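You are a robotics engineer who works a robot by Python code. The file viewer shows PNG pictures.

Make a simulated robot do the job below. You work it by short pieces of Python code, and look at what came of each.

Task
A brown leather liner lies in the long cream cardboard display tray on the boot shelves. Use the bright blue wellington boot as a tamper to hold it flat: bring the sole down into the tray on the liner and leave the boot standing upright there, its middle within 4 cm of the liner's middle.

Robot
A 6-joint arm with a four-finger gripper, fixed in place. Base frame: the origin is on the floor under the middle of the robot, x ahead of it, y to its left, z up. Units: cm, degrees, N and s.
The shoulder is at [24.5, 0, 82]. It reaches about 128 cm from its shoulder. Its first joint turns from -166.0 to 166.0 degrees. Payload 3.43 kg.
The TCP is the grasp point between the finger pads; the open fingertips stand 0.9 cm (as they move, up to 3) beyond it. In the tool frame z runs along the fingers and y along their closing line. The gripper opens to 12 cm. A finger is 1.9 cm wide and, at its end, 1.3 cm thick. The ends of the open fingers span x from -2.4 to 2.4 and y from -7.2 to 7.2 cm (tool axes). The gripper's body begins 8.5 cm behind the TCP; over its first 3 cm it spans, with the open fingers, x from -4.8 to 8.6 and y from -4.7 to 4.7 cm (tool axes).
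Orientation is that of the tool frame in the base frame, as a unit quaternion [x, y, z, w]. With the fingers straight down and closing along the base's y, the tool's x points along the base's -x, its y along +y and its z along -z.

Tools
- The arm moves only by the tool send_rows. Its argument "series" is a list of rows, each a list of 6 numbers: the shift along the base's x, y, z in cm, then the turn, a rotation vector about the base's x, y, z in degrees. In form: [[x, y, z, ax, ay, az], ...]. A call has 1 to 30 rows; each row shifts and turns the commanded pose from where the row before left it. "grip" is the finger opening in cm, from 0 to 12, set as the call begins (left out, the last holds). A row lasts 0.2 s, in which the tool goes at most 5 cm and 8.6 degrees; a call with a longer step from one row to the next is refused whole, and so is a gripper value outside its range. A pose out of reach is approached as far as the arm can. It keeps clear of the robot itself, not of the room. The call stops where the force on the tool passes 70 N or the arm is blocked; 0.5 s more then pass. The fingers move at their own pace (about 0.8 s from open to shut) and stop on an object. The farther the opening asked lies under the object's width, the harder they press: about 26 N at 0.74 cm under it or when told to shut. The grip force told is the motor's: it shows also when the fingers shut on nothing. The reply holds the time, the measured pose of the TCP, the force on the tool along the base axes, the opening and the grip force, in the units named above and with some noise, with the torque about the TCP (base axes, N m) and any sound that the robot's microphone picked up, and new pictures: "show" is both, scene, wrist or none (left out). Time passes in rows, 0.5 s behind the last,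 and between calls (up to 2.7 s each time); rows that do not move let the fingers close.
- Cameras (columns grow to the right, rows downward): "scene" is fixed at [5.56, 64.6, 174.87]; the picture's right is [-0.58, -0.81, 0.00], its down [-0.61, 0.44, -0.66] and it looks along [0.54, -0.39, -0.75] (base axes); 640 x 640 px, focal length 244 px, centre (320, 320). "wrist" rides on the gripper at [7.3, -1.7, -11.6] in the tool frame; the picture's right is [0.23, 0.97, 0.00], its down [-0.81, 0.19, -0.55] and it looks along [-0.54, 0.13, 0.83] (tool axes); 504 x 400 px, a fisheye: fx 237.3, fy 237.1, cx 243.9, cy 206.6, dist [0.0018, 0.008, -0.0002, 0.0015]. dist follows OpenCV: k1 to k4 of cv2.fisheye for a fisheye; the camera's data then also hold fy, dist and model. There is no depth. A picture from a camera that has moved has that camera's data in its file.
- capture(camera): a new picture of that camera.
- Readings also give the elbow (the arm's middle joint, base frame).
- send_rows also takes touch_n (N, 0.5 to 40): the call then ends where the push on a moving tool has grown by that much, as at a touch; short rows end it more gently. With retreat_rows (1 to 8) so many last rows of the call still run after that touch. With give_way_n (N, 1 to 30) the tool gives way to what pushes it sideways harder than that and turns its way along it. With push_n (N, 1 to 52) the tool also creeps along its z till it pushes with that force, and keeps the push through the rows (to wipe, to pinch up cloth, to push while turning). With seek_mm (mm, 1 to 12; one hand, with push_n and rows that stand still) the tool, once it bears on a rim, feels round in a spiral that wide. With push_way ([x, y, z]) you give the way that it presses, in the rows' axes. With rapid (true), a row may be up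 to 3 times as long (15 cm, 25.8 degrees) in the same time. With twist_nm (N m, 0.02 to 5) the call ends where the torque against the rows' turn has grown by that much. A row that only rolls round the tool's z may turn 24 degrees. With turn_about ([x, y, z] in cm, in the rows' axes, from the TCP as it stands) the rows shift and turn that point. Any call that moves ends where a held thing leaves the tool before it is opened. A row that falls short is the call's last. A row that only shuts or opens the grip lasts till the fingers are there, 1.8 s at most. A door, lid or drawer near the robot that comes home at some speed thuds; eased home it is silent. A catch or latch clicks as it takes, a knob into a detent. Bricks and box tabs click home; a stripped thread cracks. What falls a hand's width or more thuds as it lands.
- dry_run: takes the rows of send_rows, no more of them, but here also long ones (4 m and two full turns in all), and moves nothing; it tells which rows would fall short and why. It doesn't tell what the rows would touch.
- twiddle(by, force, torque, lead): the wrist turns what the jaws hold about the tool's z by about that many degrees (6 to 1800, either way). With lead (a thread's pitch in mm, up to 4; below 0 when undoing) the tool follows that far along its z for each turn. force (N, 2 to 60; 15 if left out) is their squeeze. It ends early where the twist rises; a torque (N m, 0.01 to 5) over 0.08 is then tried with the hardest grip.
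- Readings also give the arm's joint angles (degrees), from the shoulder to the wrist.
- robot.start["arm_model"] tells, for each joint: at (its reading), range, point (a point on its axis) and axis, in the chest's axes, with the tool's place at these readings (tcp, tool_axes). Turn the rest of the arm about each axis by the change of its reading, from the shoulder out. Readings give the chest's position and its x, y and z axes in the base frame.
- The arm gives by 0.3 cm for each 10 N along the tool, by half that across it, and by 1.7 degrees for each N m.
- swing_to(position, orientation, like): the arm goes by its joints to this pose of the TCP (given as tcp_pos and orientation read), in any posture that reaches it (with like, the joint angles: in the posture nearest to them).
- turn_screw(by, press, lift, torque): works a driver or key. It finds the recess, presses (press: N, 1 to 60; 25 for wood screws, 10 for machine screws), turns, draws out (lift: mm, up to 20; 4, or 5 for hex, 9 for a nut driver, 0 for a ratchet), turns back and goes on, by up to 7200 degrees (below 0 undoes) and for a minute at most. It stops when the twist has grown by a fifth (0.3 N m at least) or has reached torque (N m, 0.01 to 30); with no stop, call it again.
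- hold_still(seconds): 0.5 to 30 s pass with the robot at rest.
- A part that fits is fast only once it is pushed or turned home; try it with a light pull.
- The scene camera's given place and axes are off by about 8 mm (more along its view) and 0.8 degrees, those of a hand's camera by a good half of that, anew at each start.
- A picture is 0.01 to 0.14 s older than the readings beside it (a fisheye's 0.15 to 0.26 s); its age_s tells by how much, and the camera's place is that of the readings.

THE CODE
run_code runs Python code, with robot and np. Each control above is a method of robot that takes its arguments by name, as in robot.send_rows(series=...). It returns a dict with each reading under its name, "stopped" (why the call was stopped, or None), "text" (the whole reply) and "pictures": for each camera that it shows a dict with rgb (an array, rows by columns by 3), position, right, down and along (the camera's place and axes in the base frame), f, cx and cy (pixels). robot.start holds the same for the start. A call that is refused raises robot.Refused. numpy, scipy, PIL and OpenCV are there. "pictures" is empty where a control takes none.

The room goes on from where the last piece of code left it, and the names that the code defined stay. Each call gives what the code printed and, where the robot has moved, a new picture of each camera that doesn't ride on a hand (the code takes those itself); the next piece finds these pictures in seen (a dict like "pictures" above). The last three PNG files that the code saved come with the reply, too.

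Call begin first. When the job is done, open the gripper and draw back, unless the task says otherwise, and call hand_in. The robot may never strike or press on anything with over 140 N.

Request:
begin()

```text
The code runs in /workdir/runs/start0.
t: 0.0
tcp_pos: [58.84, 15.4, 140.66]
orientation: [-0.001, 1.0, 0.0, -0.002]
force: [0.4, 0.3, 0.3]
torque: [0.01, 0.01, 0.0]
gripper_width: 11.96
grip_force: 0.1
joint angles: [-25.4, -2.9, 0.0, 39.6, -0.3, 89.3, 25.4]
elbow: [22.51, -0.85, 131.93]
chest position: [25.58, -0.08, 81.7]
chest axes: [[0.9999, 0.0, -0.0133], [0.0, 1.0, 0.0], [0.0133, 0.0, 0.9999]]
at 0 s; pictures: scene
```

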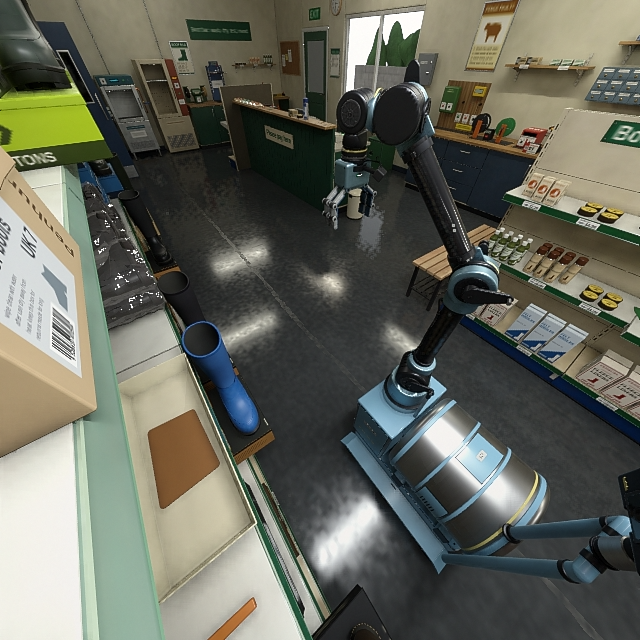

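```python
import json
from PIL import Image
def desc(d,ind=0):
    for k,v in d.items():
        if isinstance(v,dict):
            print(' '*ind+k+':'); desc(v,ind+2)
        elif isinstance(v,np.ndarray) and v.size>50: print(' '*ind+k,v.shape)
        else: print(' '*ind+k,v)
desc(robot.start)
r=robot.capture(camera='wrist')
desc(r)
Image.fromarray(r['pictures']['wrist']['rgb']).save('w.png')
im=Image.fromarray(robot.start['pictures']['scene']['rgb'])
im.crop((60,240,380,640)).resize((960,1200),Image.LANCZOS).save('s.png')
print([m for m in dir(robot) if not m.startswith('_')])
```

```text
stopped None
text t: 0.0
tcp_pos: [58.84, 15.4, 140.66]
orientation: [-0.001, 1.0, 0.0, -0.002]
force: [0.4, 0.3, 0.3]
torque: [0.01, 0.01, 0.0]
gripper_width: 11.96
grip_force: 0.1
joint angles: [-25.4, -2.9, 0.0, 39.6, -0.3, 89.3, 25.4]
elbow: [22.51, -0.85, 131.93]
chest position: [25.58, -0.08, 81.7]
chest axes: [[0.9999, 0.0, -0.0133], [0.0, 1.0, 0.0], [0.0133, 0.0, 0.9999]]
t 0.0
tcp_pos [58.84, 15.4, 140.66]
orientation [-0.001, 1.0, 0.0, -0.002]
force [0.4, 0.3, 0.3]
torque [0.01, 0.01, 0.0]
gripper_width 11.96
grip_force 0.1
joint angles [-25.4, -2.9, 0.0, 39.6, -0.3, 89.3, 25.4]
elbow [22.51, -0.85, 131.93]
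chest position [25.58, -0.08, 81.7]
chest axes [[0.9999, 0.0, -0.0133], [0.0, 1.0, 0.0], [0.0133, 0.0, 0.9999]]
pictures:
  scene:
    position [  5.56  64.6  174.87]
    right [-0.5819 -0.8133  0.    ]
    down [-0.6084  0.4353 -0.6636]
    along [ 0.5397 -0.3861 -0.7481]
    f 244.4
    cx 320.0
    cy 320.0
    age_s 0.094
    rgb (640, 640, 3)
  wrist:
    position [ 51.63  13.62 152.43]
    right [-2.300e-01  9.732e-01 -1.000e-04]
    down [0.811  0.1917 0.5529]
    along [ 0.5381  0.1271 -0.8332]
    f 237.3
    cx 243.9
    cy 206.6
    fy 237.1
    dist [ 0.0018  0.008  -0.0002  0.0015]
    model fisheye
    age_s 0.228
    rgb (400, 504, 3)
arm_model:
  at [-25.45, -2.87, 0.0, 39.6, -0.26, 89.35, 25.44]
  range [[-164.0, 164.0], [-52.0, 84.0], [0.0, 0.0], [28.0, 167.0], [-164.0, 164.0], [-115.0, 115.0], [-172.0, 172.0]]
  point [[-0.88, 0.0, -15.66], [-1.09, 0.0, 0.34], [-1.96, -0.32, 15.26], [-4.0, -1.07, 50.06], [20.97, 11.03, 84.44], [30.0, 15.32, 84.56], [30.17, 15.33, 78.06]]
  axis [[0.0133, 0.0, -0.9999], [0.0, 0.0, 0.0], [0.0, 0.0, 0.0], [0.0, 0.0, 0.0], [0.9029, 0.4297, 0.012], [-0.4296, 0.903, -0.0102], [0.0255, 0.0008, -0.9997]]
  slides [False, False, False, False, False, False, False]
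  tcp [30.62, 15.34, 60.27]
  tool_axes [[-0.9997, -0.0001, -0.0255], [-0.0001, 1.0, 0.0008], [0.0255, 0.0008, -0.9997]]
stopped None
text taken
taken 
pictures:
  wrist:
    position [ 51.63  13.62 152.43]
    right [-2.300e-01  9.732e-01 -1.000e-04]
    down [0.811  0.1917 0.5529]
    along [ 0.5381  0.1271 -0.8332]
    f 237.3
    cx 243.9
    cy 206.6
    fy 237.1
    dist [ 0.0018  0.008  -0.0002  0.0015]
    model fisheye
    age_s 0.228
    rgb (400, 504, 3)
['Refused', 'start']
at 0 s; pictures: w.png, s.png
```

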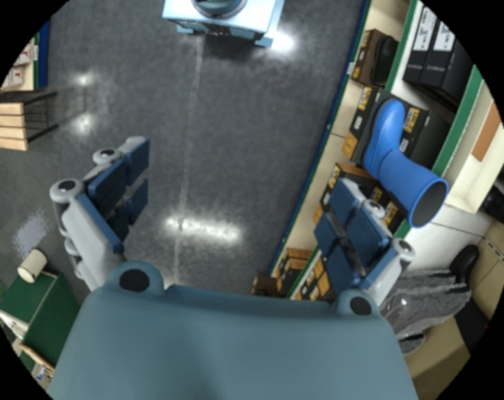

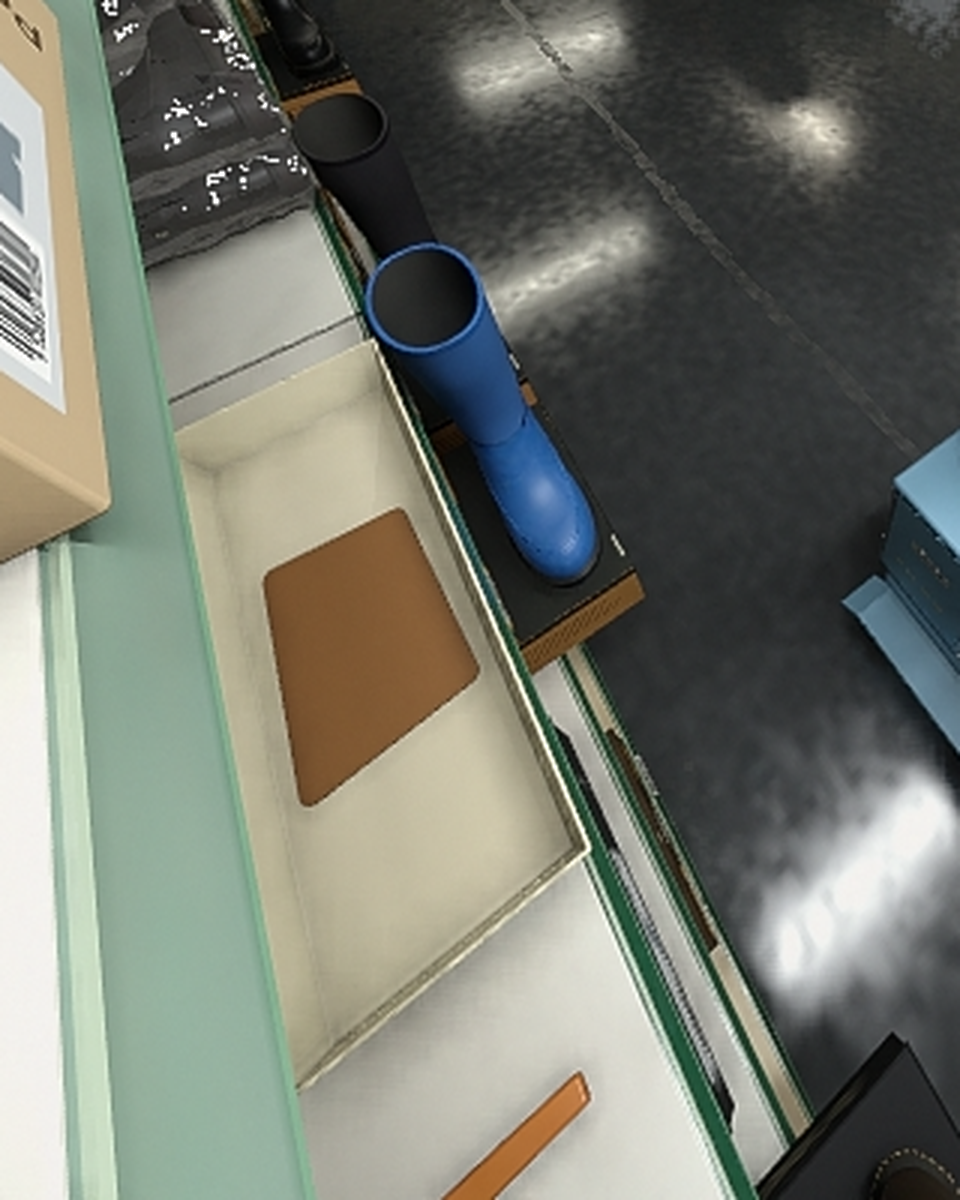

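```python
import cv2
from scipy.spatial.transform import Rotation as Rot
from PIL import ImageDraw
def ray(p,u,v):
    x=(u-p['cx'])/p['f']; y=(v-p['cy'])/p.get('fy',p['f'])
    if p.get('model')=='fisheye':
        td=np.hypot(x,y); k=p['dist']; t=td
        for _ in range(20):
            t=td/(1+k[0]*t**2+k[1]*t**4+k[2]*t**6+k[3]*t**8)
        s=np.sin(t)/max(td,1e-9); d=np.array([x*s,y*s,np.cos(t)])
    else: d=np.array([x,y,1.]); d/=np.linalg.norm(d)
    R=np.array([p['right'],p['down'],p['along']]).T
    return np.array(p['position'],float),R@d
def proj(p,P):
    R=np.array([p['right'],p['down'],p['along']])
    c=(np.atleast_2d(P)-np.array(p['position']))@R.T
    if p.get('model')=='fisheye':
        r=np.hypot(c[:,0],c[:,1]); t=np.arctan2(r,c[:,2]); k=p['dist']
        td=t*(1+k[0]*t**2+k[1]*t**4+k[2]*t**6+k[3]*t**8)
        s=td/np.maximum(r,1e-9)
        o=np.c_[p['cx']+p['f']*c[:,0]*s,p['cy']+p['fy']*c[:,1]*s]
    else: o=np.c_[p['cx']+p['f']*c[:,0]/c[:,2],p['cy']+p['f']*c[:,1]/c[:,2]]
    return o
def tri(*obs):
    A=np.zeros((3,3));b=np.zeros(3);rs=[]
    for p,u,v in obs:
        o,d=ray(p,u,v);M=np.eye(3)-np.outer(d,d);A+=M;b+=M@o;rs.append((o,M))
    X=np.linalg.solve(A,b)
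    return X.round(1),[round(float(np.linalg.norm(M@(X-o))),2) for o,M in rs]
def onp(p,u,v,val,ax=2):
    o,d=ray(p,u,v); return (o+d*(val-o[ax])/d[ax]).round(1)
def crop(p,box,s,name,grid=20):
    im=Image.fromarray(p['rgb']).crop(box); im=im.resize((im.width*s,im.height*s),Image.BICUBIC)
    d=ImageDraw.Draw(im)
    for u in range((box[0]//grid+1)*grid,box[2],grid):
        x=(u-box[0]+.5)*s; d.line([x,0,x,8],fill='yellow'); d.text((x+2,8),str(u),fill='yellow')
    for v in range((box[1]//grid+1)*grid,box[3],grid):
        y=(v-box[1]+.5)*s; d.line([0,y,8,y],fill='yellow'); d.text((10,y-5),str(v),fill='yellow')
    im.save(name)
S0=robot.start['pictures']['scene']; W0=r['pictures']['wrist']
print('boot top',tri((S0,201,339),(W0,428,203)))
print('toe',tri((S0,250,431),(W0,394,99)))
print('tray corner',tri((S0,185,353),(W0,443,202)))
print('liner corner',tri((S0,194,409),(W0,480,160)))
crop(W0,(304,0,504,260),5,'w.png')
```

```text
boot top (array([ 67.1,  67.9, 110.4]), [0.72, 0.72])
toe (array([45.3, 68. , 75.1]), [1.33, 1.33])
tray corner (array([ 65.2,  73.8, 110.2]), [0.44, 0.44])
liner corner (array([ 47.8,  77.9, 110. ]), [1.63, 1.63])
at 0 s; pictures: w.png
```

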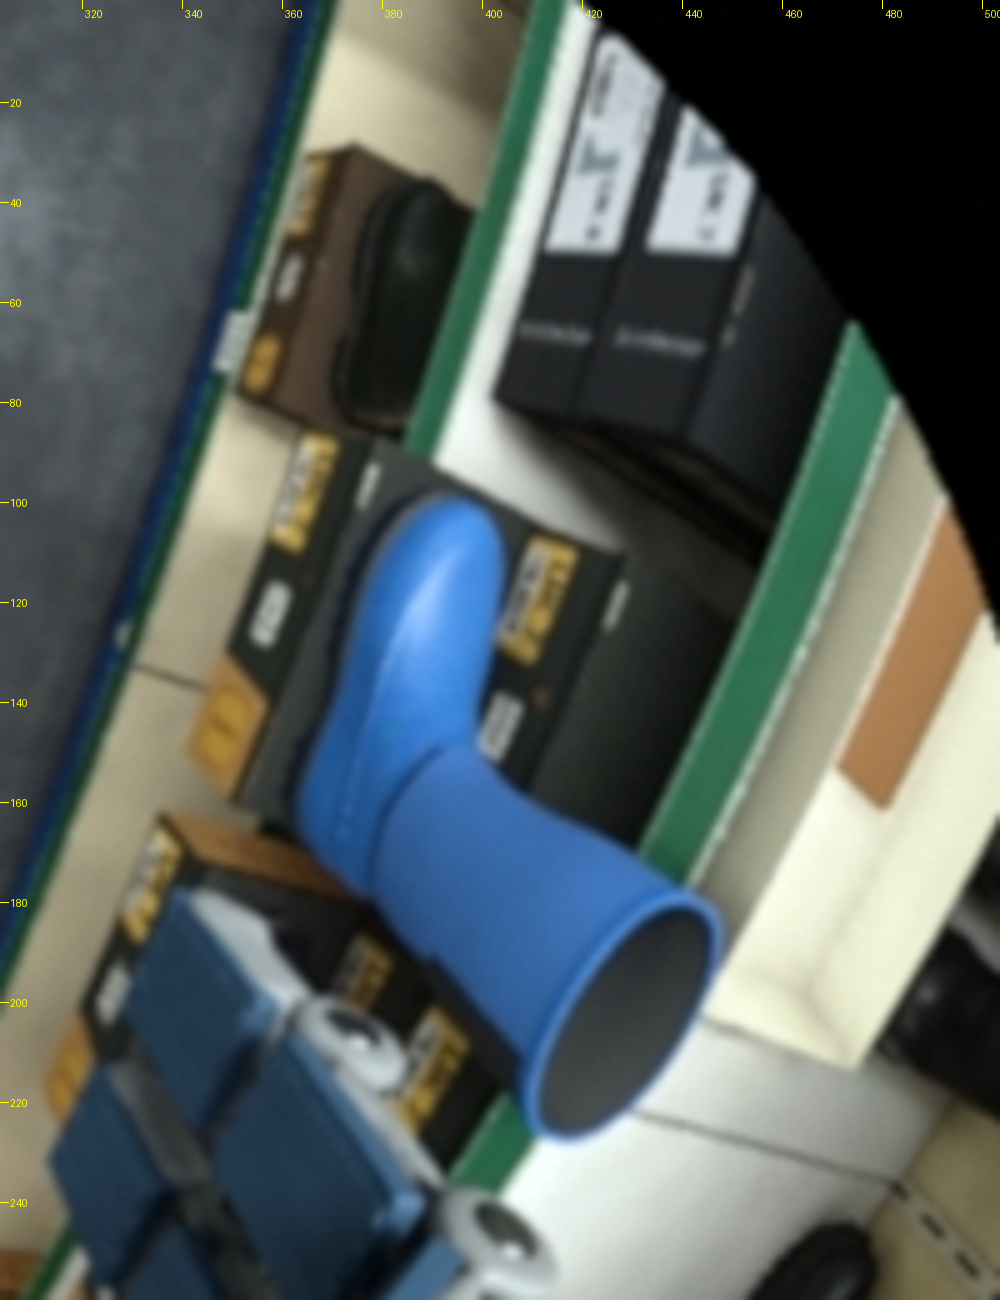

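```python
st={'r':robot.start}
def pose():
    r=st['r']; return np.array(r['tcp_pos'],float),Rot.from_quat(r['orientation'])
def brief(r):
    print({k:r.get(k) for k in ['t','tcp_pos','orientation','force','torque','gripper_width','grip_force','joint angles','elbow','stopped']})
    for l in r['text'].split('\n'):
        if 'sound' in l.lower() or 'heard' in l.lower(): print(l)
def rows_to(P,R,step=4.,astep=7.,P0=None,R0=None):
    if P0 is None: P0,R0=pose()
    if R is None: R=R0
    dp=np.array(P,float)-P0; dr=np.degrees((R*R0.inv()).as_rotvec())
    n=int(max(1,np.ceil(np.linalg.norm(dp)/step),np.ceil(np.linalg.norm(dr)/astep)))
    return [list(map(float,np.r_[dp/n,dr/n]))]*n
def send(rows,**kw):
    for i in range(0,len(rows),30):
        r=robot.send_rows(series=rows[i:i+30],**kw); st['r']=r
        if r['stopped']: break
    brief(r); return r
def goto(P,R=None,step=4.,astep=7.,**kw):
    return send(rows_to(P,R,step,astep),**kw)
def cap(c='wrist'):
    return robot.capture(camera=c)['pictures'][c]
def save(p,name,s=2): crop(p,(0,0,p['rgb'].shape[1],p['rgb'].shape[0]),s,name,grid=40)
Rdown=Rot.from_quat([0,1,0,0])
def Rz(a): return Rot.from_euler('z',a,degrees=True)
def Rx(a): return Rot.from_euler('x',a,degrees=True)
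def Ry(a): return Rot.from_euler('y',a,degrees=True)
R1=Rx(35)*Rz(77)*Rdown
print(R1.as_matrix().round(2))
rows=rows_to([55,25,142],R1)
print(robot.dry_run(series=rows)['text'])
```

```text
[[-0.22 -0.97  0.  ]
 [-0.8   0.18  0.57]
 [-0.56  0.13 -0.82]]
every row is in reach
at 0 s; pictures: scene
```

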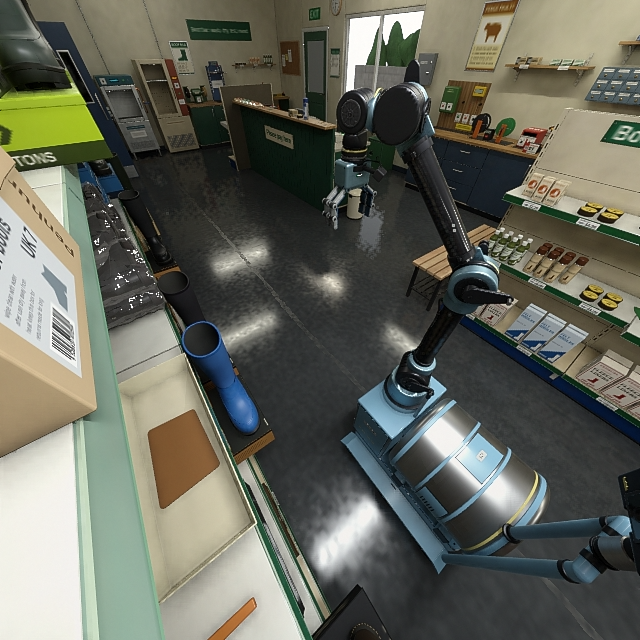

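```python
r=send(rows)
W1=cap(); save(W1,'w.png')
```

```text
{'t': 2.9, 'tcp_pos': [55.11, 24.82, 141.95], 'orientation': [-0.594, 0.745, 0.238, 0.189], 'force': [0.7, 0.5, 0.4], 'torque': [0.01, -0.04, 0.03], 'gripper_width': 11.96, 'grip_force': 0.1, 'joint angles': [-20.8, -11.9, 0.0, 44.0, 33.4, 77.6, -60.2], 'elbow': [14.69, -3.64, 130.83], 'stopped': None}
at 3 s; pictures: scene, w.png
```

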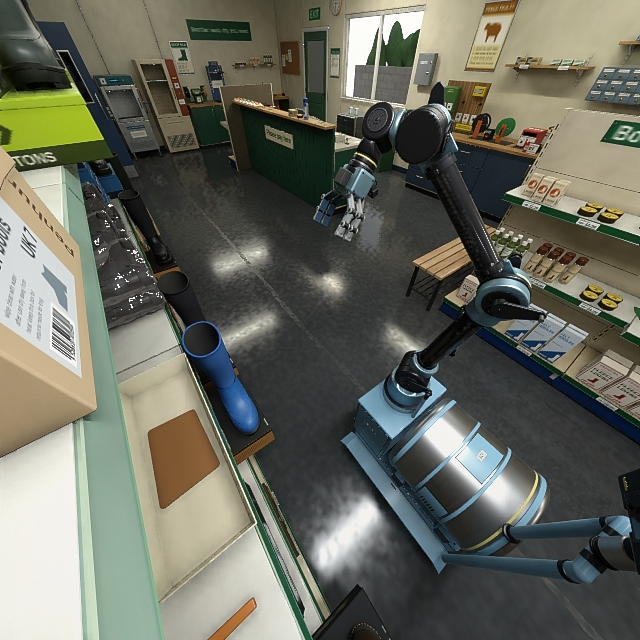

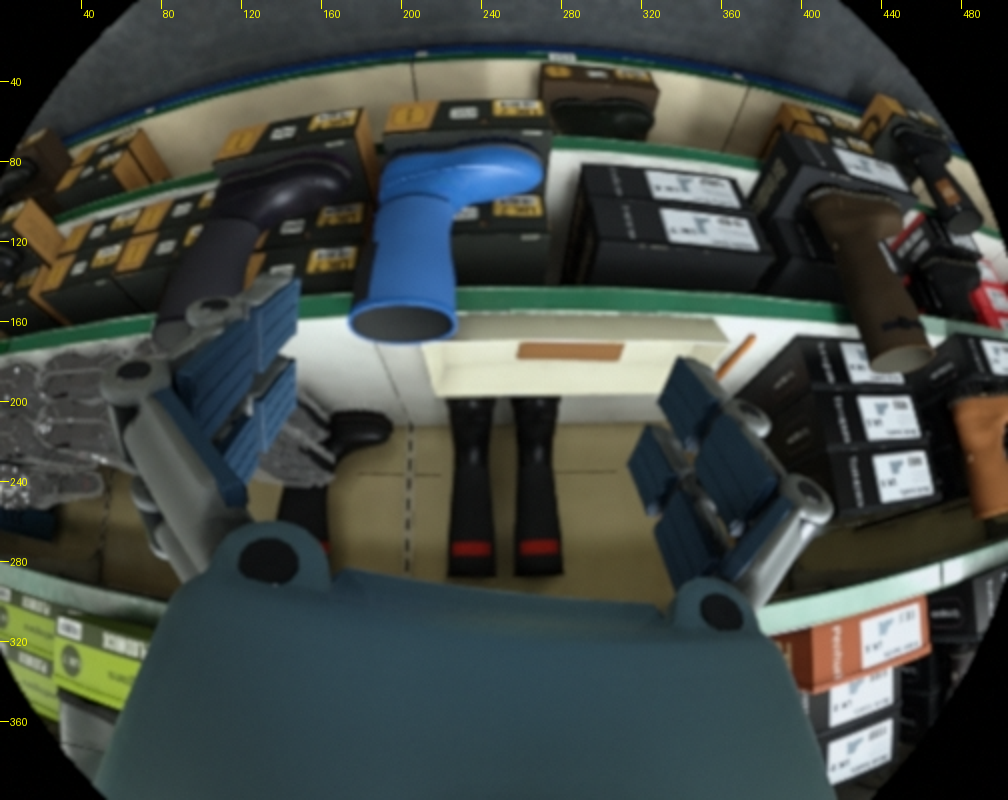

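```python
R2=Rx(60)*Rz(77)*Rdown
r=goto([50,40,135],R2)
W2=cap()
def saveflip(p,name,s=2,box=None,grid=40):
    if box is None: box=(0,0,504,400)
    im=Image.fromarray(p['rgb']).crop(box); im=im.resize((im.width*s,im.height*s),Image.BICUBIC).rotate(180)
    d=ImageDraw.Draw(im)
    for u in range((box[0]//grid+1)*grid,box[2],grid):
        x=im.width-(u-box[0]+.5)*s; d.line([x,0,x,8],fill='yellow'); d.text((x+2,8),str(u),fill='yellow')
    for v in range((box[1]//grid+1)*grid,box[3],grid):
        y=im.height-(v-box[1]+.5)*s; d.line([0,y,8,y],fill='yellow'); d.text((10,y-5),str(v),fill='yellow')
    im.save(name)
save(W2,'w.png')
```

```text
{'t': 5.0, 'tcp_pos': [49.84, 40.12, 135.15], 'orientation': [-0.539, 0.68, 0.39, 0.308], 'force': [0.1, -0.6, 0.2], 'torque': [-0.04, 0.03, -0.01], 'gripper_width': 11.96, 'grip_force': 0.1, 'joint angles': [-39.4, -22.7, 0.0, 63.0, 52.7, 56.5, -54.8], 'elbow': [9.76, -12.45, 127.98], 'stopped': None}
at 5 s; pictures: scene, w.png
```

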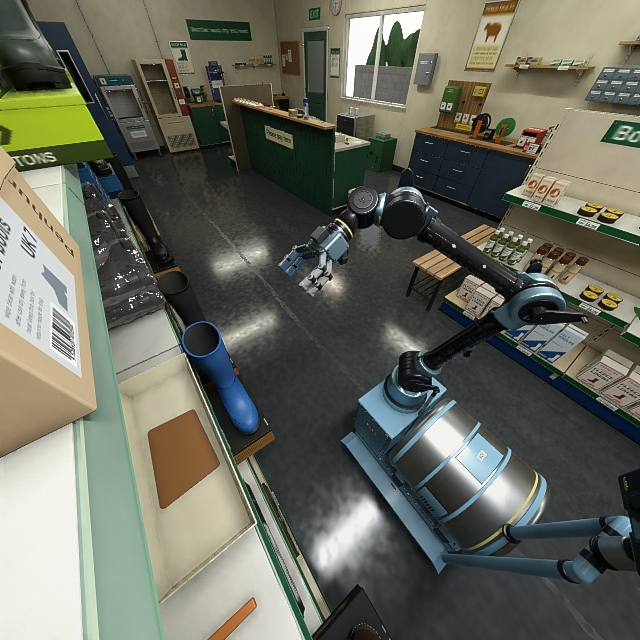

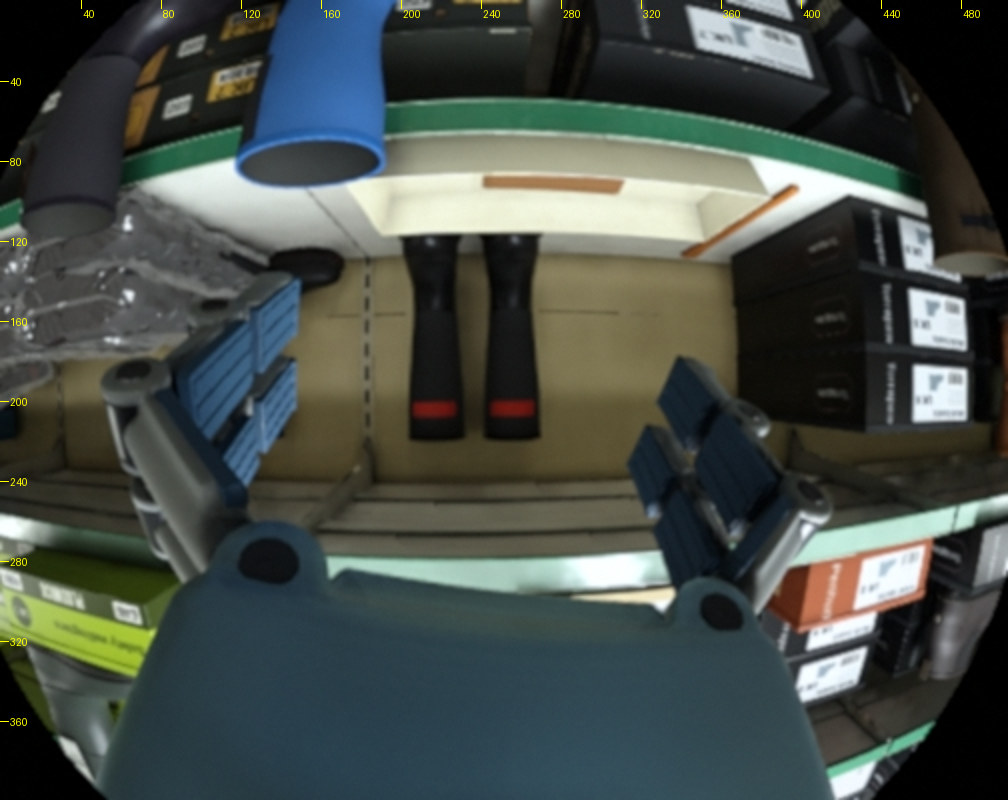

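```python
def yz(*obs):
    A=np.zeros((2,2));b=np.zeros(2);rs=[]
    for p,u,v in obs:
        o,d=ray(p,u,v);o=o[1:];d=d[1:]/np.linalg.norm(d[1:]);M=np.eye(2)-np.outer(d,d);A+=M;b+=M@o;rs.append((o,M))
    X=np.linalg.solve(A,b)
    return X.round(1),[round(float(np.linalg.norm(M@(X-o))),2) for o,M in rs]
print(W1['position'],W2['position'])
print('upper shelf lower edge',yz((W2,240,278),(S0,121,400),(S0,165,638),(W1,400,300)))
print('upper shelf top edge',yz((W2,240,295),(S0,80,430),(S0,85,638),(W1,400,311)))
print('tray shelf strip bottom',yz((W2,240,49),(W1,260,143),(W0,450,125)))
print('tray shelf strip top',yz((W2,240,65),(W1,260,155),(W0,461,132)))
crop(S0,(100,300,300,620),4,'s.png')
crop(W1,(160,40,400,220),5,'w1.png')
crop(W2,(100,20,420,160),4,'w2.png')
```

```text
[ 55.08  12.11 147.11] [ 49.81  26.29 134.49]
upper shelf lower edge (array([ 74.3, 152.5]), [0.12, 0.0, 0.03, 0.13])
upper shelf top edge (array([ 75.4, 156.5]), [0.35, 0.07, 0.18, 0.38])
tray shelf strip bottom (array([ 59.1, 112. ]), [0.24, 0.32, 0.08])
tray shelf strip top (array([ 62.7, 113. ]), [0.3, 0.45, 0.15])
at 5 s; pictures: s.png, w1.png, w2.png
```

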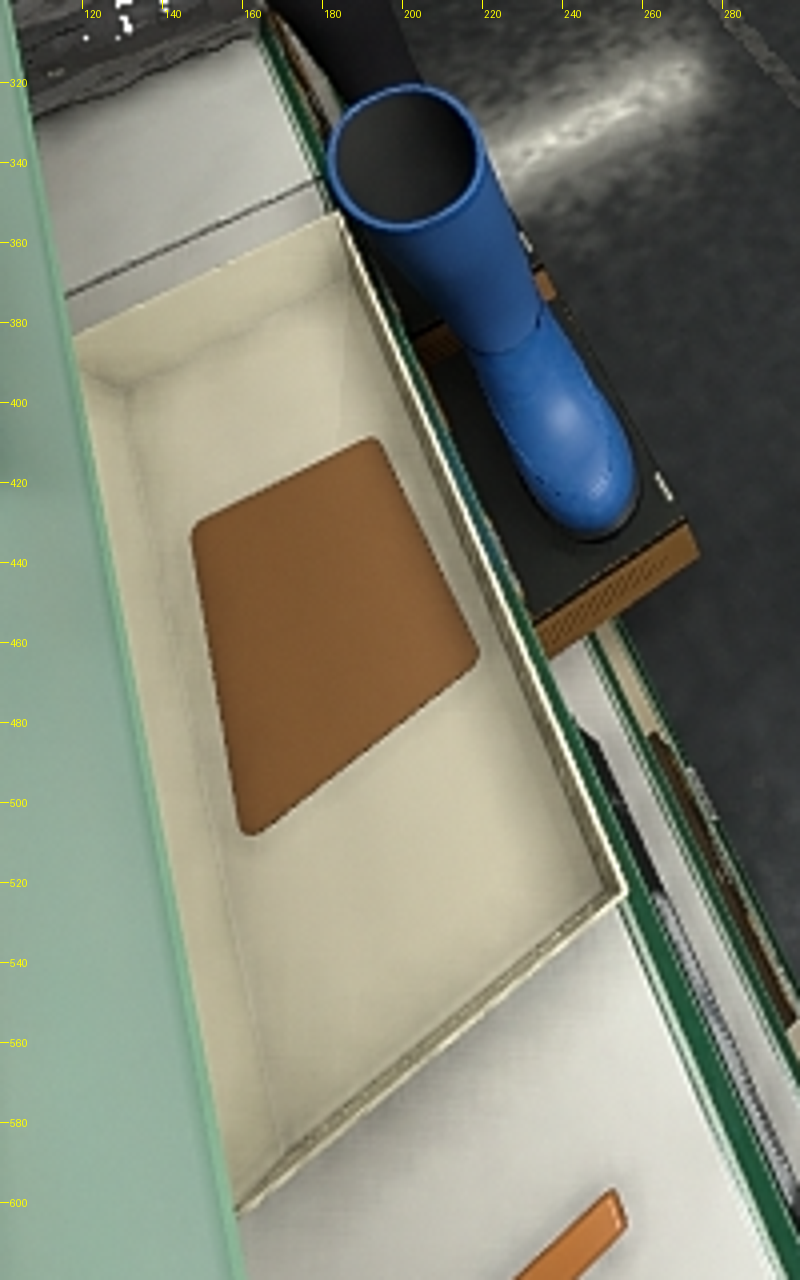

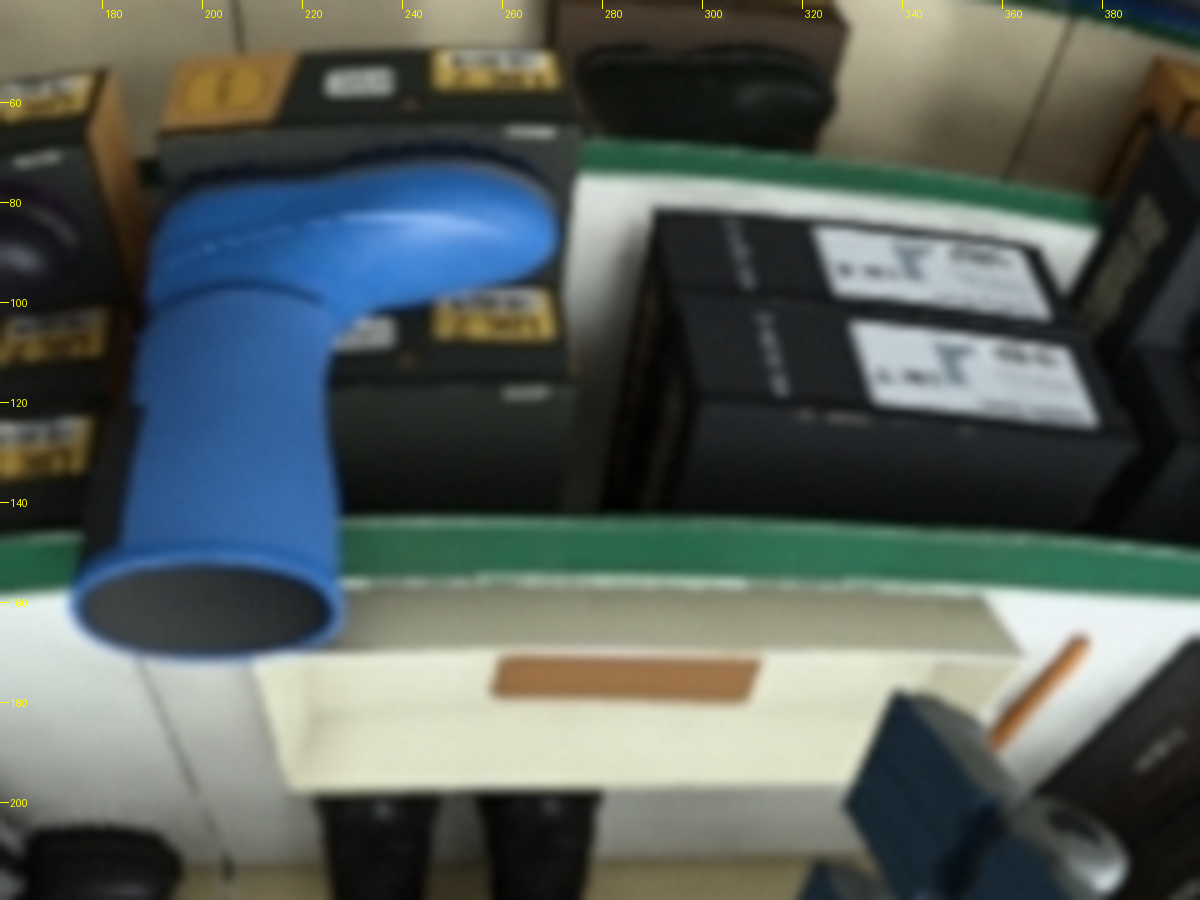

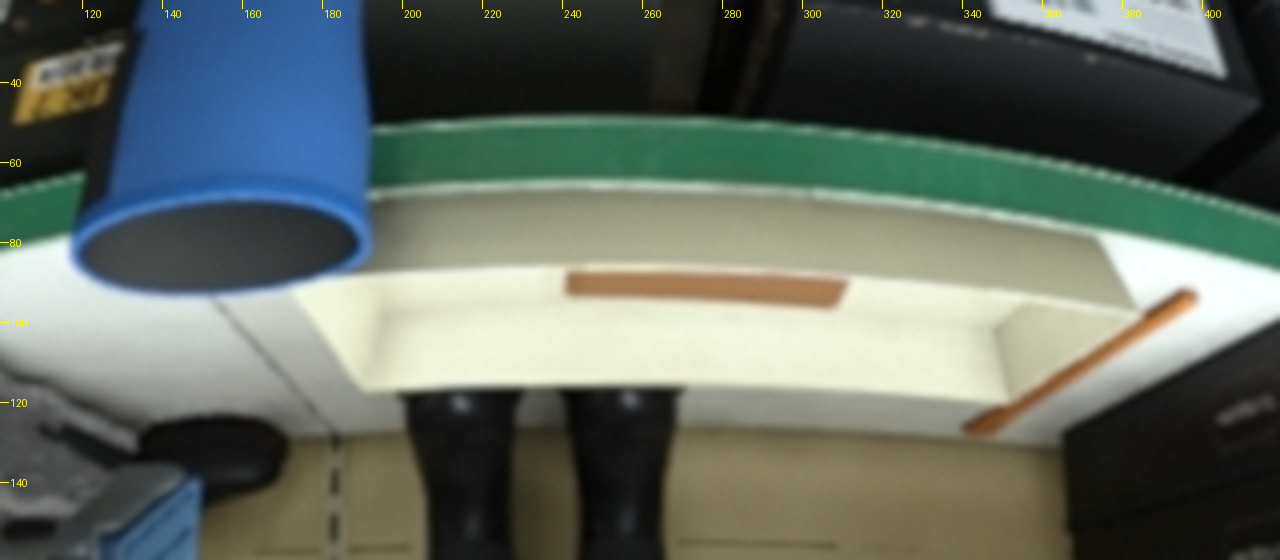

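```python
print('tray front right(+x) top',tri((S0,184.5,352),(W2,171,88),(W1,209,170)))
print('tray front -x top',tri((S0,256,522),(W2,384,97),(W1,363.5,170)))
print('tray back -x top',tri((S0,158,603),(W2,352,120)))
print('tray back +x top',tri((W2,190,117),(W1,218,198),(W0,474,213)))
print('tray back +x floor',tri((S0,131,397),(W2,195,97),(W1,222,184),(W0,465,201)))
print('liner back +x',tri((S0,146.5,431),(W2,240.5,93),(W1,257.5,179),(W0,480,162)))
print('liner back -x',tri((S0,159.5,510),(W2,309,96),(W1,309.5,180)))
print('boot top',tri((S0,200.5,338.5),(W0,428,202.5),(W1,201,161),(W2,155,79.5)))
print('box corner',tri((S0,270.5,429),(W1,276,64),(W0,377,86)))
print('box corner bottom',tri((S0,274,438),(W1,273,50),(W0,366,85)))
print('black boots top', tri((W2,217,218),(W1,235,287)))
```

```text
tray front right(+x) top (array([ 65.5,  73.9, 111.2]), [0.14, 0.38, 0.36])
tray front -x top (array([ 15.2,  74.1, 110.2]), [0.31, 0.54, 0.23])
tray back -x top (array([ 15.5,  92.8, 110.9]), [0.7, 0.7])
tray back +x top (array([ 63.1,  83.9, 115.4]), [0.64, 0.91, 0.51])
tray back +x floor (array([ 63.3,  91.9, 106.1]), [0.26, 0.88, 1.17, 0.8])
liner back +x (array([ 49.9,  89.9, 105.5]), [0.47, 0.86, 0.67, 1.44])
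liner back -x (array([ 30. ,  91.2, 105.5]), [0.22, 0.54, 0.69])
boot top (array([ 66.9,  67.8, 111.4]), [0.53, 1.39, 0.66, 0.49])
box corner (array([43.1, 61.6, 72.5]), [0.47, 1.19, 1.63])
box corner bottom (array([43.2, 62.1, 61.8]), [0.08, 1.01, 1.01])
black boots top (array([ 58.8, 112.4, 143.8]), [0.83, 0.83])
at 5 s; pictures: none, as the robot has not moved
```

```python
for uv in [(112,153),(20,170),(0,148),(97,408),(0,455)]:
    print(uv,onp(S0,*uv,156.5))
R3=Rx(20)*Rz(77)*Rdown
r=goto([42,58,130],R3)
W3=cap(); save(W3,'w.png')
```

```text
(112, 153) [ 96.   65.1 156.5]
(20, 170) [ 93.3  83.2 156.5]
(0, 148) [118.6  88.9 156.5]
(97, 408) [ 21.4  74.1 156.5]
(0, 455) [ 21.5  79.7 156.5]
{'t': 7.3, 'tcp_pos': [42.09, 58.07, 130.1], 'orientation': [-0.612, 0.771, 0.137, 0.112], 'force': [1.1, 0.1, -0.3], 'torque': [-0.01, 0.0, -0.03], 'gripper_width': 11.96, 'grip_force': 0.1, 'joint angles': [-72.6, 3.9, 0.0, 60.5, 5.3, 70.3, -5.3], 'elbow': [25.61, 3.35, 131.71], 'stopped': None}
at 7 s; pictures: scene, w.png
```

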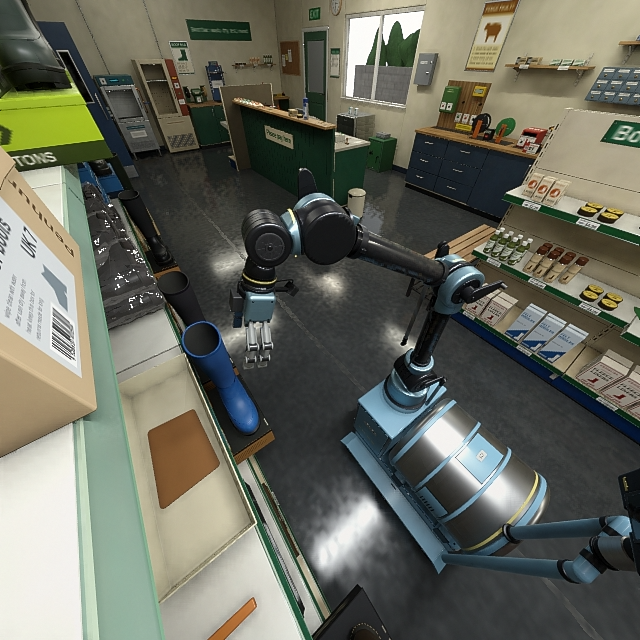

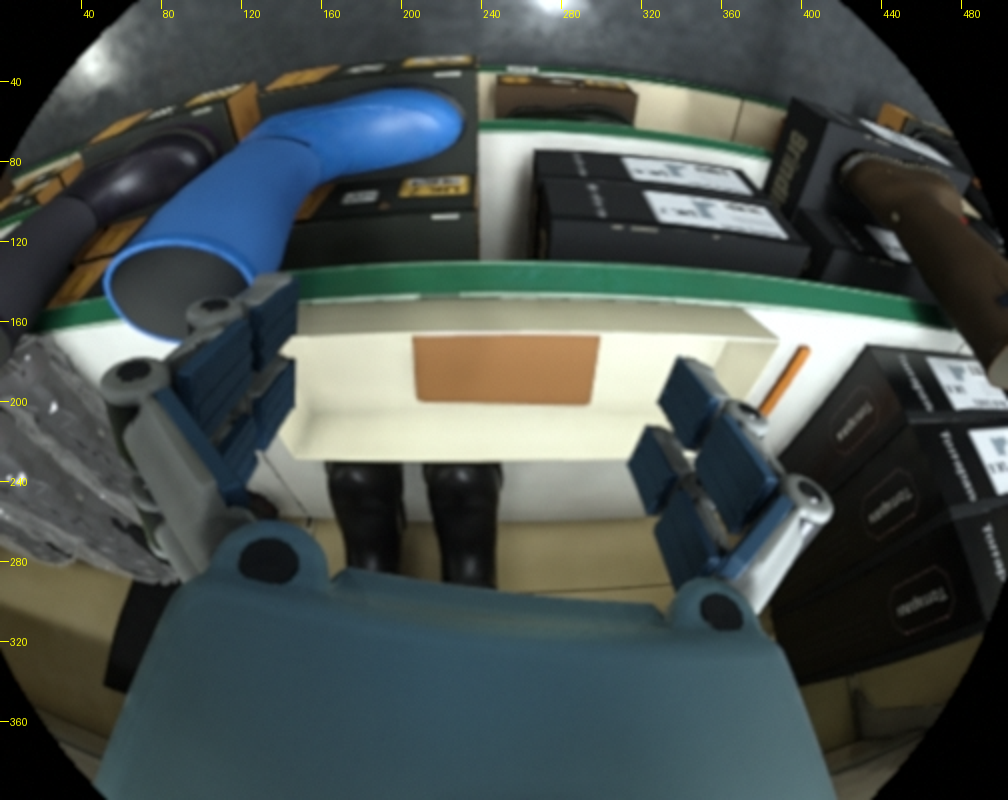

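```python
R4=Rx(10)*Rz(77)*Rdown
r=goto([62,61,124],R4)
W4=cap(); save(W4,'w.png')
```

```text
{'t': 8.9, 'tcp_pos': [61.84, 60.98, 123.97], 'orientation': [-0.619, 0.78, 0.069, 0.052], 'force': [0.4, -0.2, -0.4], 'torque': [0.0, -0.02, 0.0], 'gripper_width': 11.96, 'grip_force': 0.2, 'joint angles': [-57.9, 20.5, 0.0, 62.9, 4.8, 81.3, -19.4], 'elbow': [33.94, 14.94, 129.03], 'stopped': None}
at 9 s; pictures: scene, w.png
```

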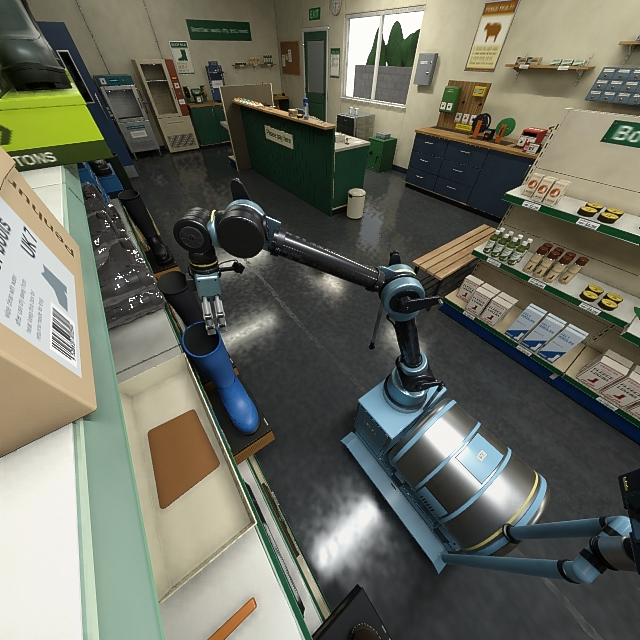

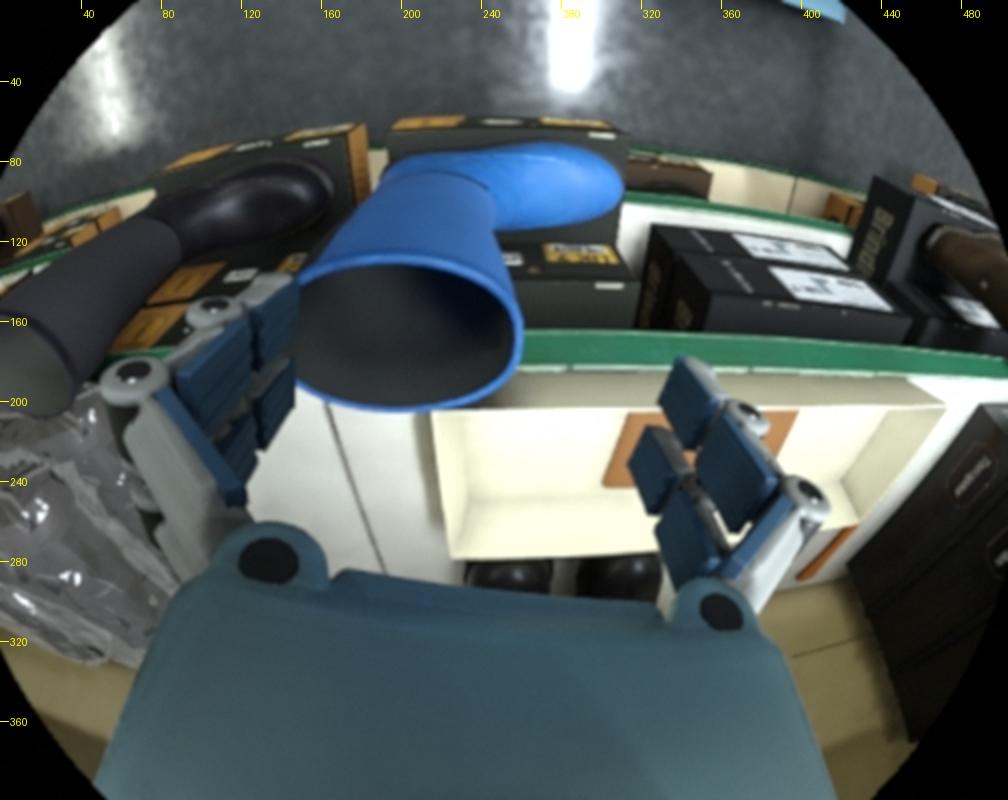

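```python
r=goto([64,46,122],Rx(25)*Rz(77)*Rdown)
W5=cap()
R6=Rx(57)*Rz(77)*Rdown
rows=rows_to([65,48,97],R6)
print(robot.dry_run(series=rows)['text'])
r=send(rows)
W6=cap(); save(W6,'w.png'); save(W5,'w5.png')
```

```text
{'t': 10.3, 'tcp_pos': [64.34, 45.95, 121.91], 'orientation': [-0.608, 0.764, 0.168, 0.137], 'force': [1.0, 0.2, 0.2], 'torque': [-0.02, -0.04, 0.0], 'gripper_width': 11.96, 'grip_force': 0.1, 'joint angles': [-43.3, -0.3, 0.0, 72.8, 18.0, 72.4, -36.7], 'elbow': [24.22, -0.18, 132.09], 'stopped': None}
every row is in reach
{'t': 12.8, 'tcp_pos': [64.37, 48.08, 96.89], 'orientation': [-0.546, 0.688, 0.374, 0.297], 'force': [0.3, -0.8, -0.3], 'torque': [-0.01, 0.03, -0.01], 'gripper_width': 11.96, 'grip_force': 0.1, 'joint angles': [-35.8, -1.9, 0.0, 117.9, 51.2, 60.3, -56.1], 'elbow': [23.17, -0.94, 131.86], 'stopped': None}
at 13 s; pictures: scene, w.png, w5.png
```

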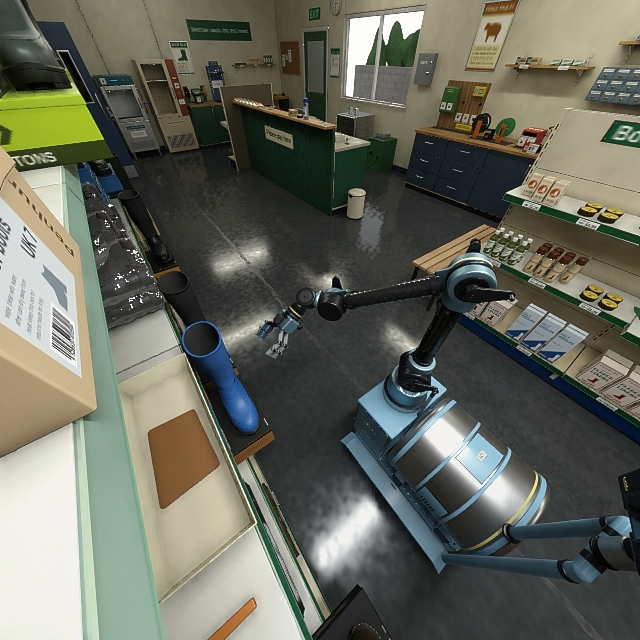

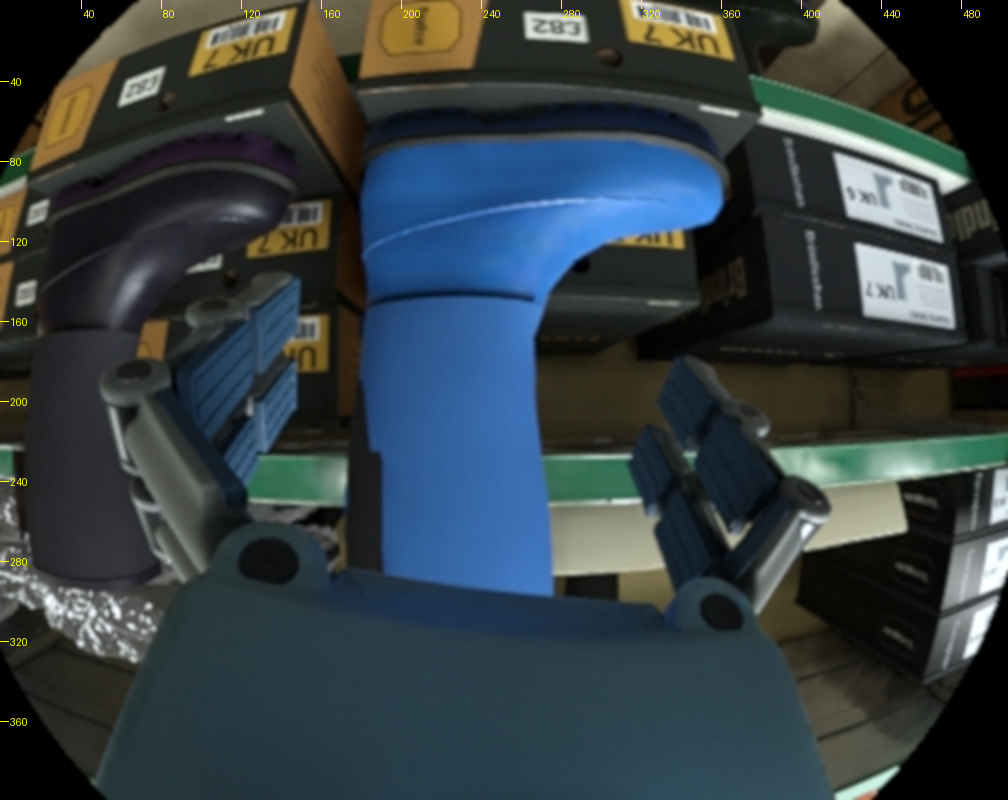

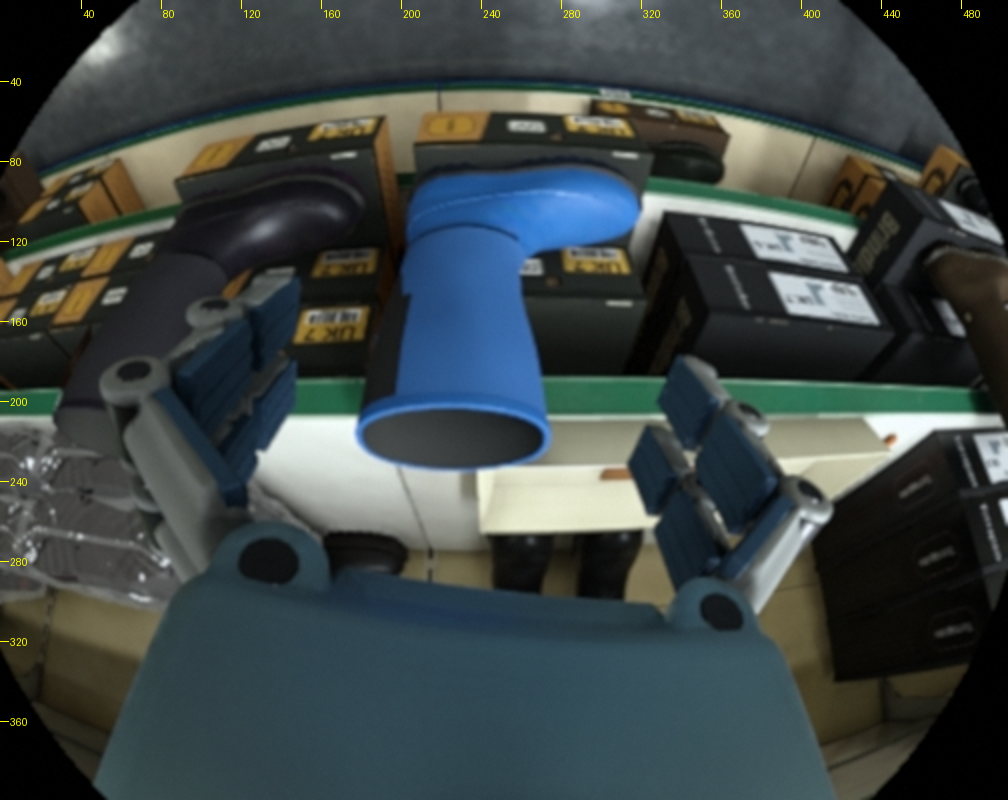

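```python
from scipy.optimize import least_squares
from scipy import ndimage as ndi
def bluemask(p):
    a=p['rgb'].astype(float); return (a[...,2]-a[...,0]>70)&(a[...,2]>125)
# rim outer edge points (hand picked)
rim={'W5':(W5,[(178.5,216),(274.5,218),(230,234.5),(200,230.5),(260,229.5),(185,205),(268,207)]),
     'W4':(W4,[(261,167),(200,205.5),(160,197.5),(240,198.5),(255,185),(254,150)]),
     'W2':(W2,[(117.5,81),(192.5,79.5),(148,93),(175,90),(128,90.5)]),
     'W1':(W1,[(174,161),(228,161),(201,171.5)]),
     'W3':(W3,[(52,141),(80,168.5),(60,158),(58,128)]),
     'W0':(W0,[(448,187),(417,227),(408,217),(441,177)])}
def ell(q,n=720):
    t=np.linspace(0,2*np.pi,n); c,s=np.cos(q[5]),np.sin(q[5])
    x=q[3]*np.cos(t);y=q[4]*np.sin(t)
    return np.c_[q[0]+c*x-s*y,q[1]+s*x+c*y,q[2]+0*t]
def res(q):
    E=ell(q,2000);o=[]
    for k,(p,pts) in rim.items():
        uv=proj(p,E)
        for pt in pts: o.append(np.min(np.linalg.norm(uv-np.array(pt),axis=1)))
    return o
f=least_squares(res,[67,68,111,6.5,5.5,0],diff_step=1e-3); print(f.x.round(2),np.round(f.fun,1))
yc=f.x[1]
for nm,p,L in [('W6',W6,[(152,182.5,267.5),(170,180.5,267),(190,179,268),(210,175.5,270),(230,174,273),(260,173,275.5),(280,174,276)]),('W5',W5,[(130,201,262),(150,196.5,261.5),(170,188,266),(190,182,269.5)])]:
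    for v,a,b in L:
        A=onp(p,a,v,yc,1);B=onp(p,b,v,yc,1);print(nm,A,B,round(A[0]-B[0],1))
print('toe',onp(W6,364,88,yc,1),onp(W5,321,100,yc,1),'heel',onp(W6,181,80,yc,1))
print('box corner top -x',tri((W6,380,57),(W5,326,76),(W4,313,65),(W3,238,33),(W1,276,64)))
print('box corner top +x',tri((W6,177.5,45),(W5,207,71),(W4,194,65),(W1,191,66)))
print('tray front -x top',tri((W2,384,97),(W1,363.5,170),(W3,388.5,170),(W4,472,203),(W6,453,265.5)))
print('tray front +x top',tri((W2,171,88),(W3,137,171),(W4,214,204.5)))
print('tray back +x top',tri((W2,190,117),(W1,218,198),(W3,147,228.5),(W4,225,279.5),(W5,241,267)))
print('liner back +x',tri((W2,240.5,93),(W1,257.5,179),(W3,207.5,200.5),(W4,301,243.5),(W5,300,239)))
print('liner back -x',tri((W2,309,96),(W1,309.5,180),(W3,295,202.5),(S0,159.5,510)))
print('strip bottom',yz((W2,240,49),(W1,260,143),(W3,240,130.5),(W4,280,164.5),(W5,300,188),(W6,300,227)))
print('strip top',yz((W2,240,65),(W1,260,155),(W3,240,146),(W4,280,183),(W5,300,207),(W6,300,251)))
```

```text
[6.7310e+01 6.7050e+01 1.1173e+02 7.6800e+00 5.8800e+00 3.0000e-02] [1.2 0.2 0.2 0.7 0.6 0.5 1.4 1.8 1.8 0.3 0.3 1.7 2.1 0.3 1.2 2.3 2.  2.5
 0.6 2.4 2.4 1.6 0.9 2.5 1.4 1.2 4.3 2.3 6. ]
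W6 [73.1 67.  89.7] [61.  67.  89.8] 12.1
W6 [73.4 67.  92.3] [61.1 67.  92.3] 12.3
W6 [73.5 67.  95.2] [61.  67.  95.2] 12.5
W6 [74. 67. 98.] [60.7 67.  97.9] 13.3
W6 [ 74.3  67.  100.9] [ 60.2  67.  100.7] 14.1
W6 [ 74.6  67.  105.3] [ 59.8  67.  105. ] 14.8
W6 [ 74.6  67.  108.4] [ 59.6  67.  108.1] 15.0
W5 [73.8 67.  90.3] [60.8 67.  90.4] 13.0
W5 [73.8 67.  96.5] [61.1 67.  96.5] 12.7
W5 [ 74.7  67.  101.6] [ 60.5  67.  101.6] 14.2
W5 [ 75.1  67.  106.2] [ 60.1  67.  106. ] 15.0
toe [44.4 67.  77.7] [44.7 67.  76.6] heel [74.2 67.  77.7]
box corner top -x (array([44.3, 60.5, 75.3]), [0.15, 0.17, 0.79, 0.41, 0.67])
box corner top +x (array([73.4, 60.6, 75.8]), [0.18, 0.5, 0.14, 0.59])
tray front -x top (array([ 16.2,  73. , 110.8]), [0.42, 0.39, 0.22, 0.48, 0.16])
tray front +x top (array([ 65.9,  78.1, 107.3]), [2.06, 2.24, 1.27])
tray back +x top (array([ 64.9,  92.1, 112.1]), [0.45, 1.08, 0.22, 0.52, 0.23])
liner back +x (array([ 50.3,  88.4, 106.4]), [0.44, 0.8, 0.18, 0.36, 0.53])
liner back -x (array([ 30. ,  91.1, 105.4]), [0.48, 0.75, 0.38, 0.29])
strip bottom (array([ 73.5, 101.2]), [0.38, 0.42, 0.01, 0.34, 0.33, 0.2])
strip top (array([ 74.1, 105.4]), [0.32, 0.46, 0.14, 0.25, 0.29, 0.18])
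at 13 s; pictures: none, as the robot has not moved
```

```python
print('black stack corner',tri((W2,425,98),(W3,432,172),(W1,397,167)))
print('brandon box',tri((W3,394,49),(W4,437,88),(W5,442,88)))
print('rear box top corner',tri((W3,239,112),(W4,319,146),(W5,323,152),(W6,348,152),(W1,276,118)))
def Rside(yaw,pitch=0):
    # tool z level at azimuth yaw (pitch>0: down), camera up
    M=np.array([[0,0,1],[0,-1,0],[1,0,0]],float)
    return Rz(yaw)*Ry(pitch)*Rot.from_matrix(M)
def Rj(az,a,b,c):
    M0=Rot.from_matrix(np.array([[0,0,1],[0,1,0],[-1,0,0]],float))
    return Rz(az)*Rx(a)*Ry(b)*Rx(c)*M0
print((Rj(35.8,51.2,60.3,-56.1)*pose()[1].inv()).magnitude()*57.3)
Ra=Rj(58,-10,65,-70); Pa=[50,44,92]
Rb=Rside(25); Pb=[44,54,97]
rows=rows_to(Pa,Ra)+rows_to(Pb,Rb,P0=np.array(Pa,float),R0=Ra)
print(len(rows),robot.dry_run(series=rows[:30])['text'])
```

```text
black stack corner (array([ -2.8,  77.6, 105.7]), [0.4, 0.22, 0.41])
brandon box (array([-7.9, 61.2, 61.6]), [0.33, 0.68, 0.67])
rear box top corner (array([43.5, 77.7, 86.4]), [0.51, 0.62, 0.58, 0.23, 0.73])
0.7923493695127711
26 every row is in reach
at 13 s; pictures: scene
```

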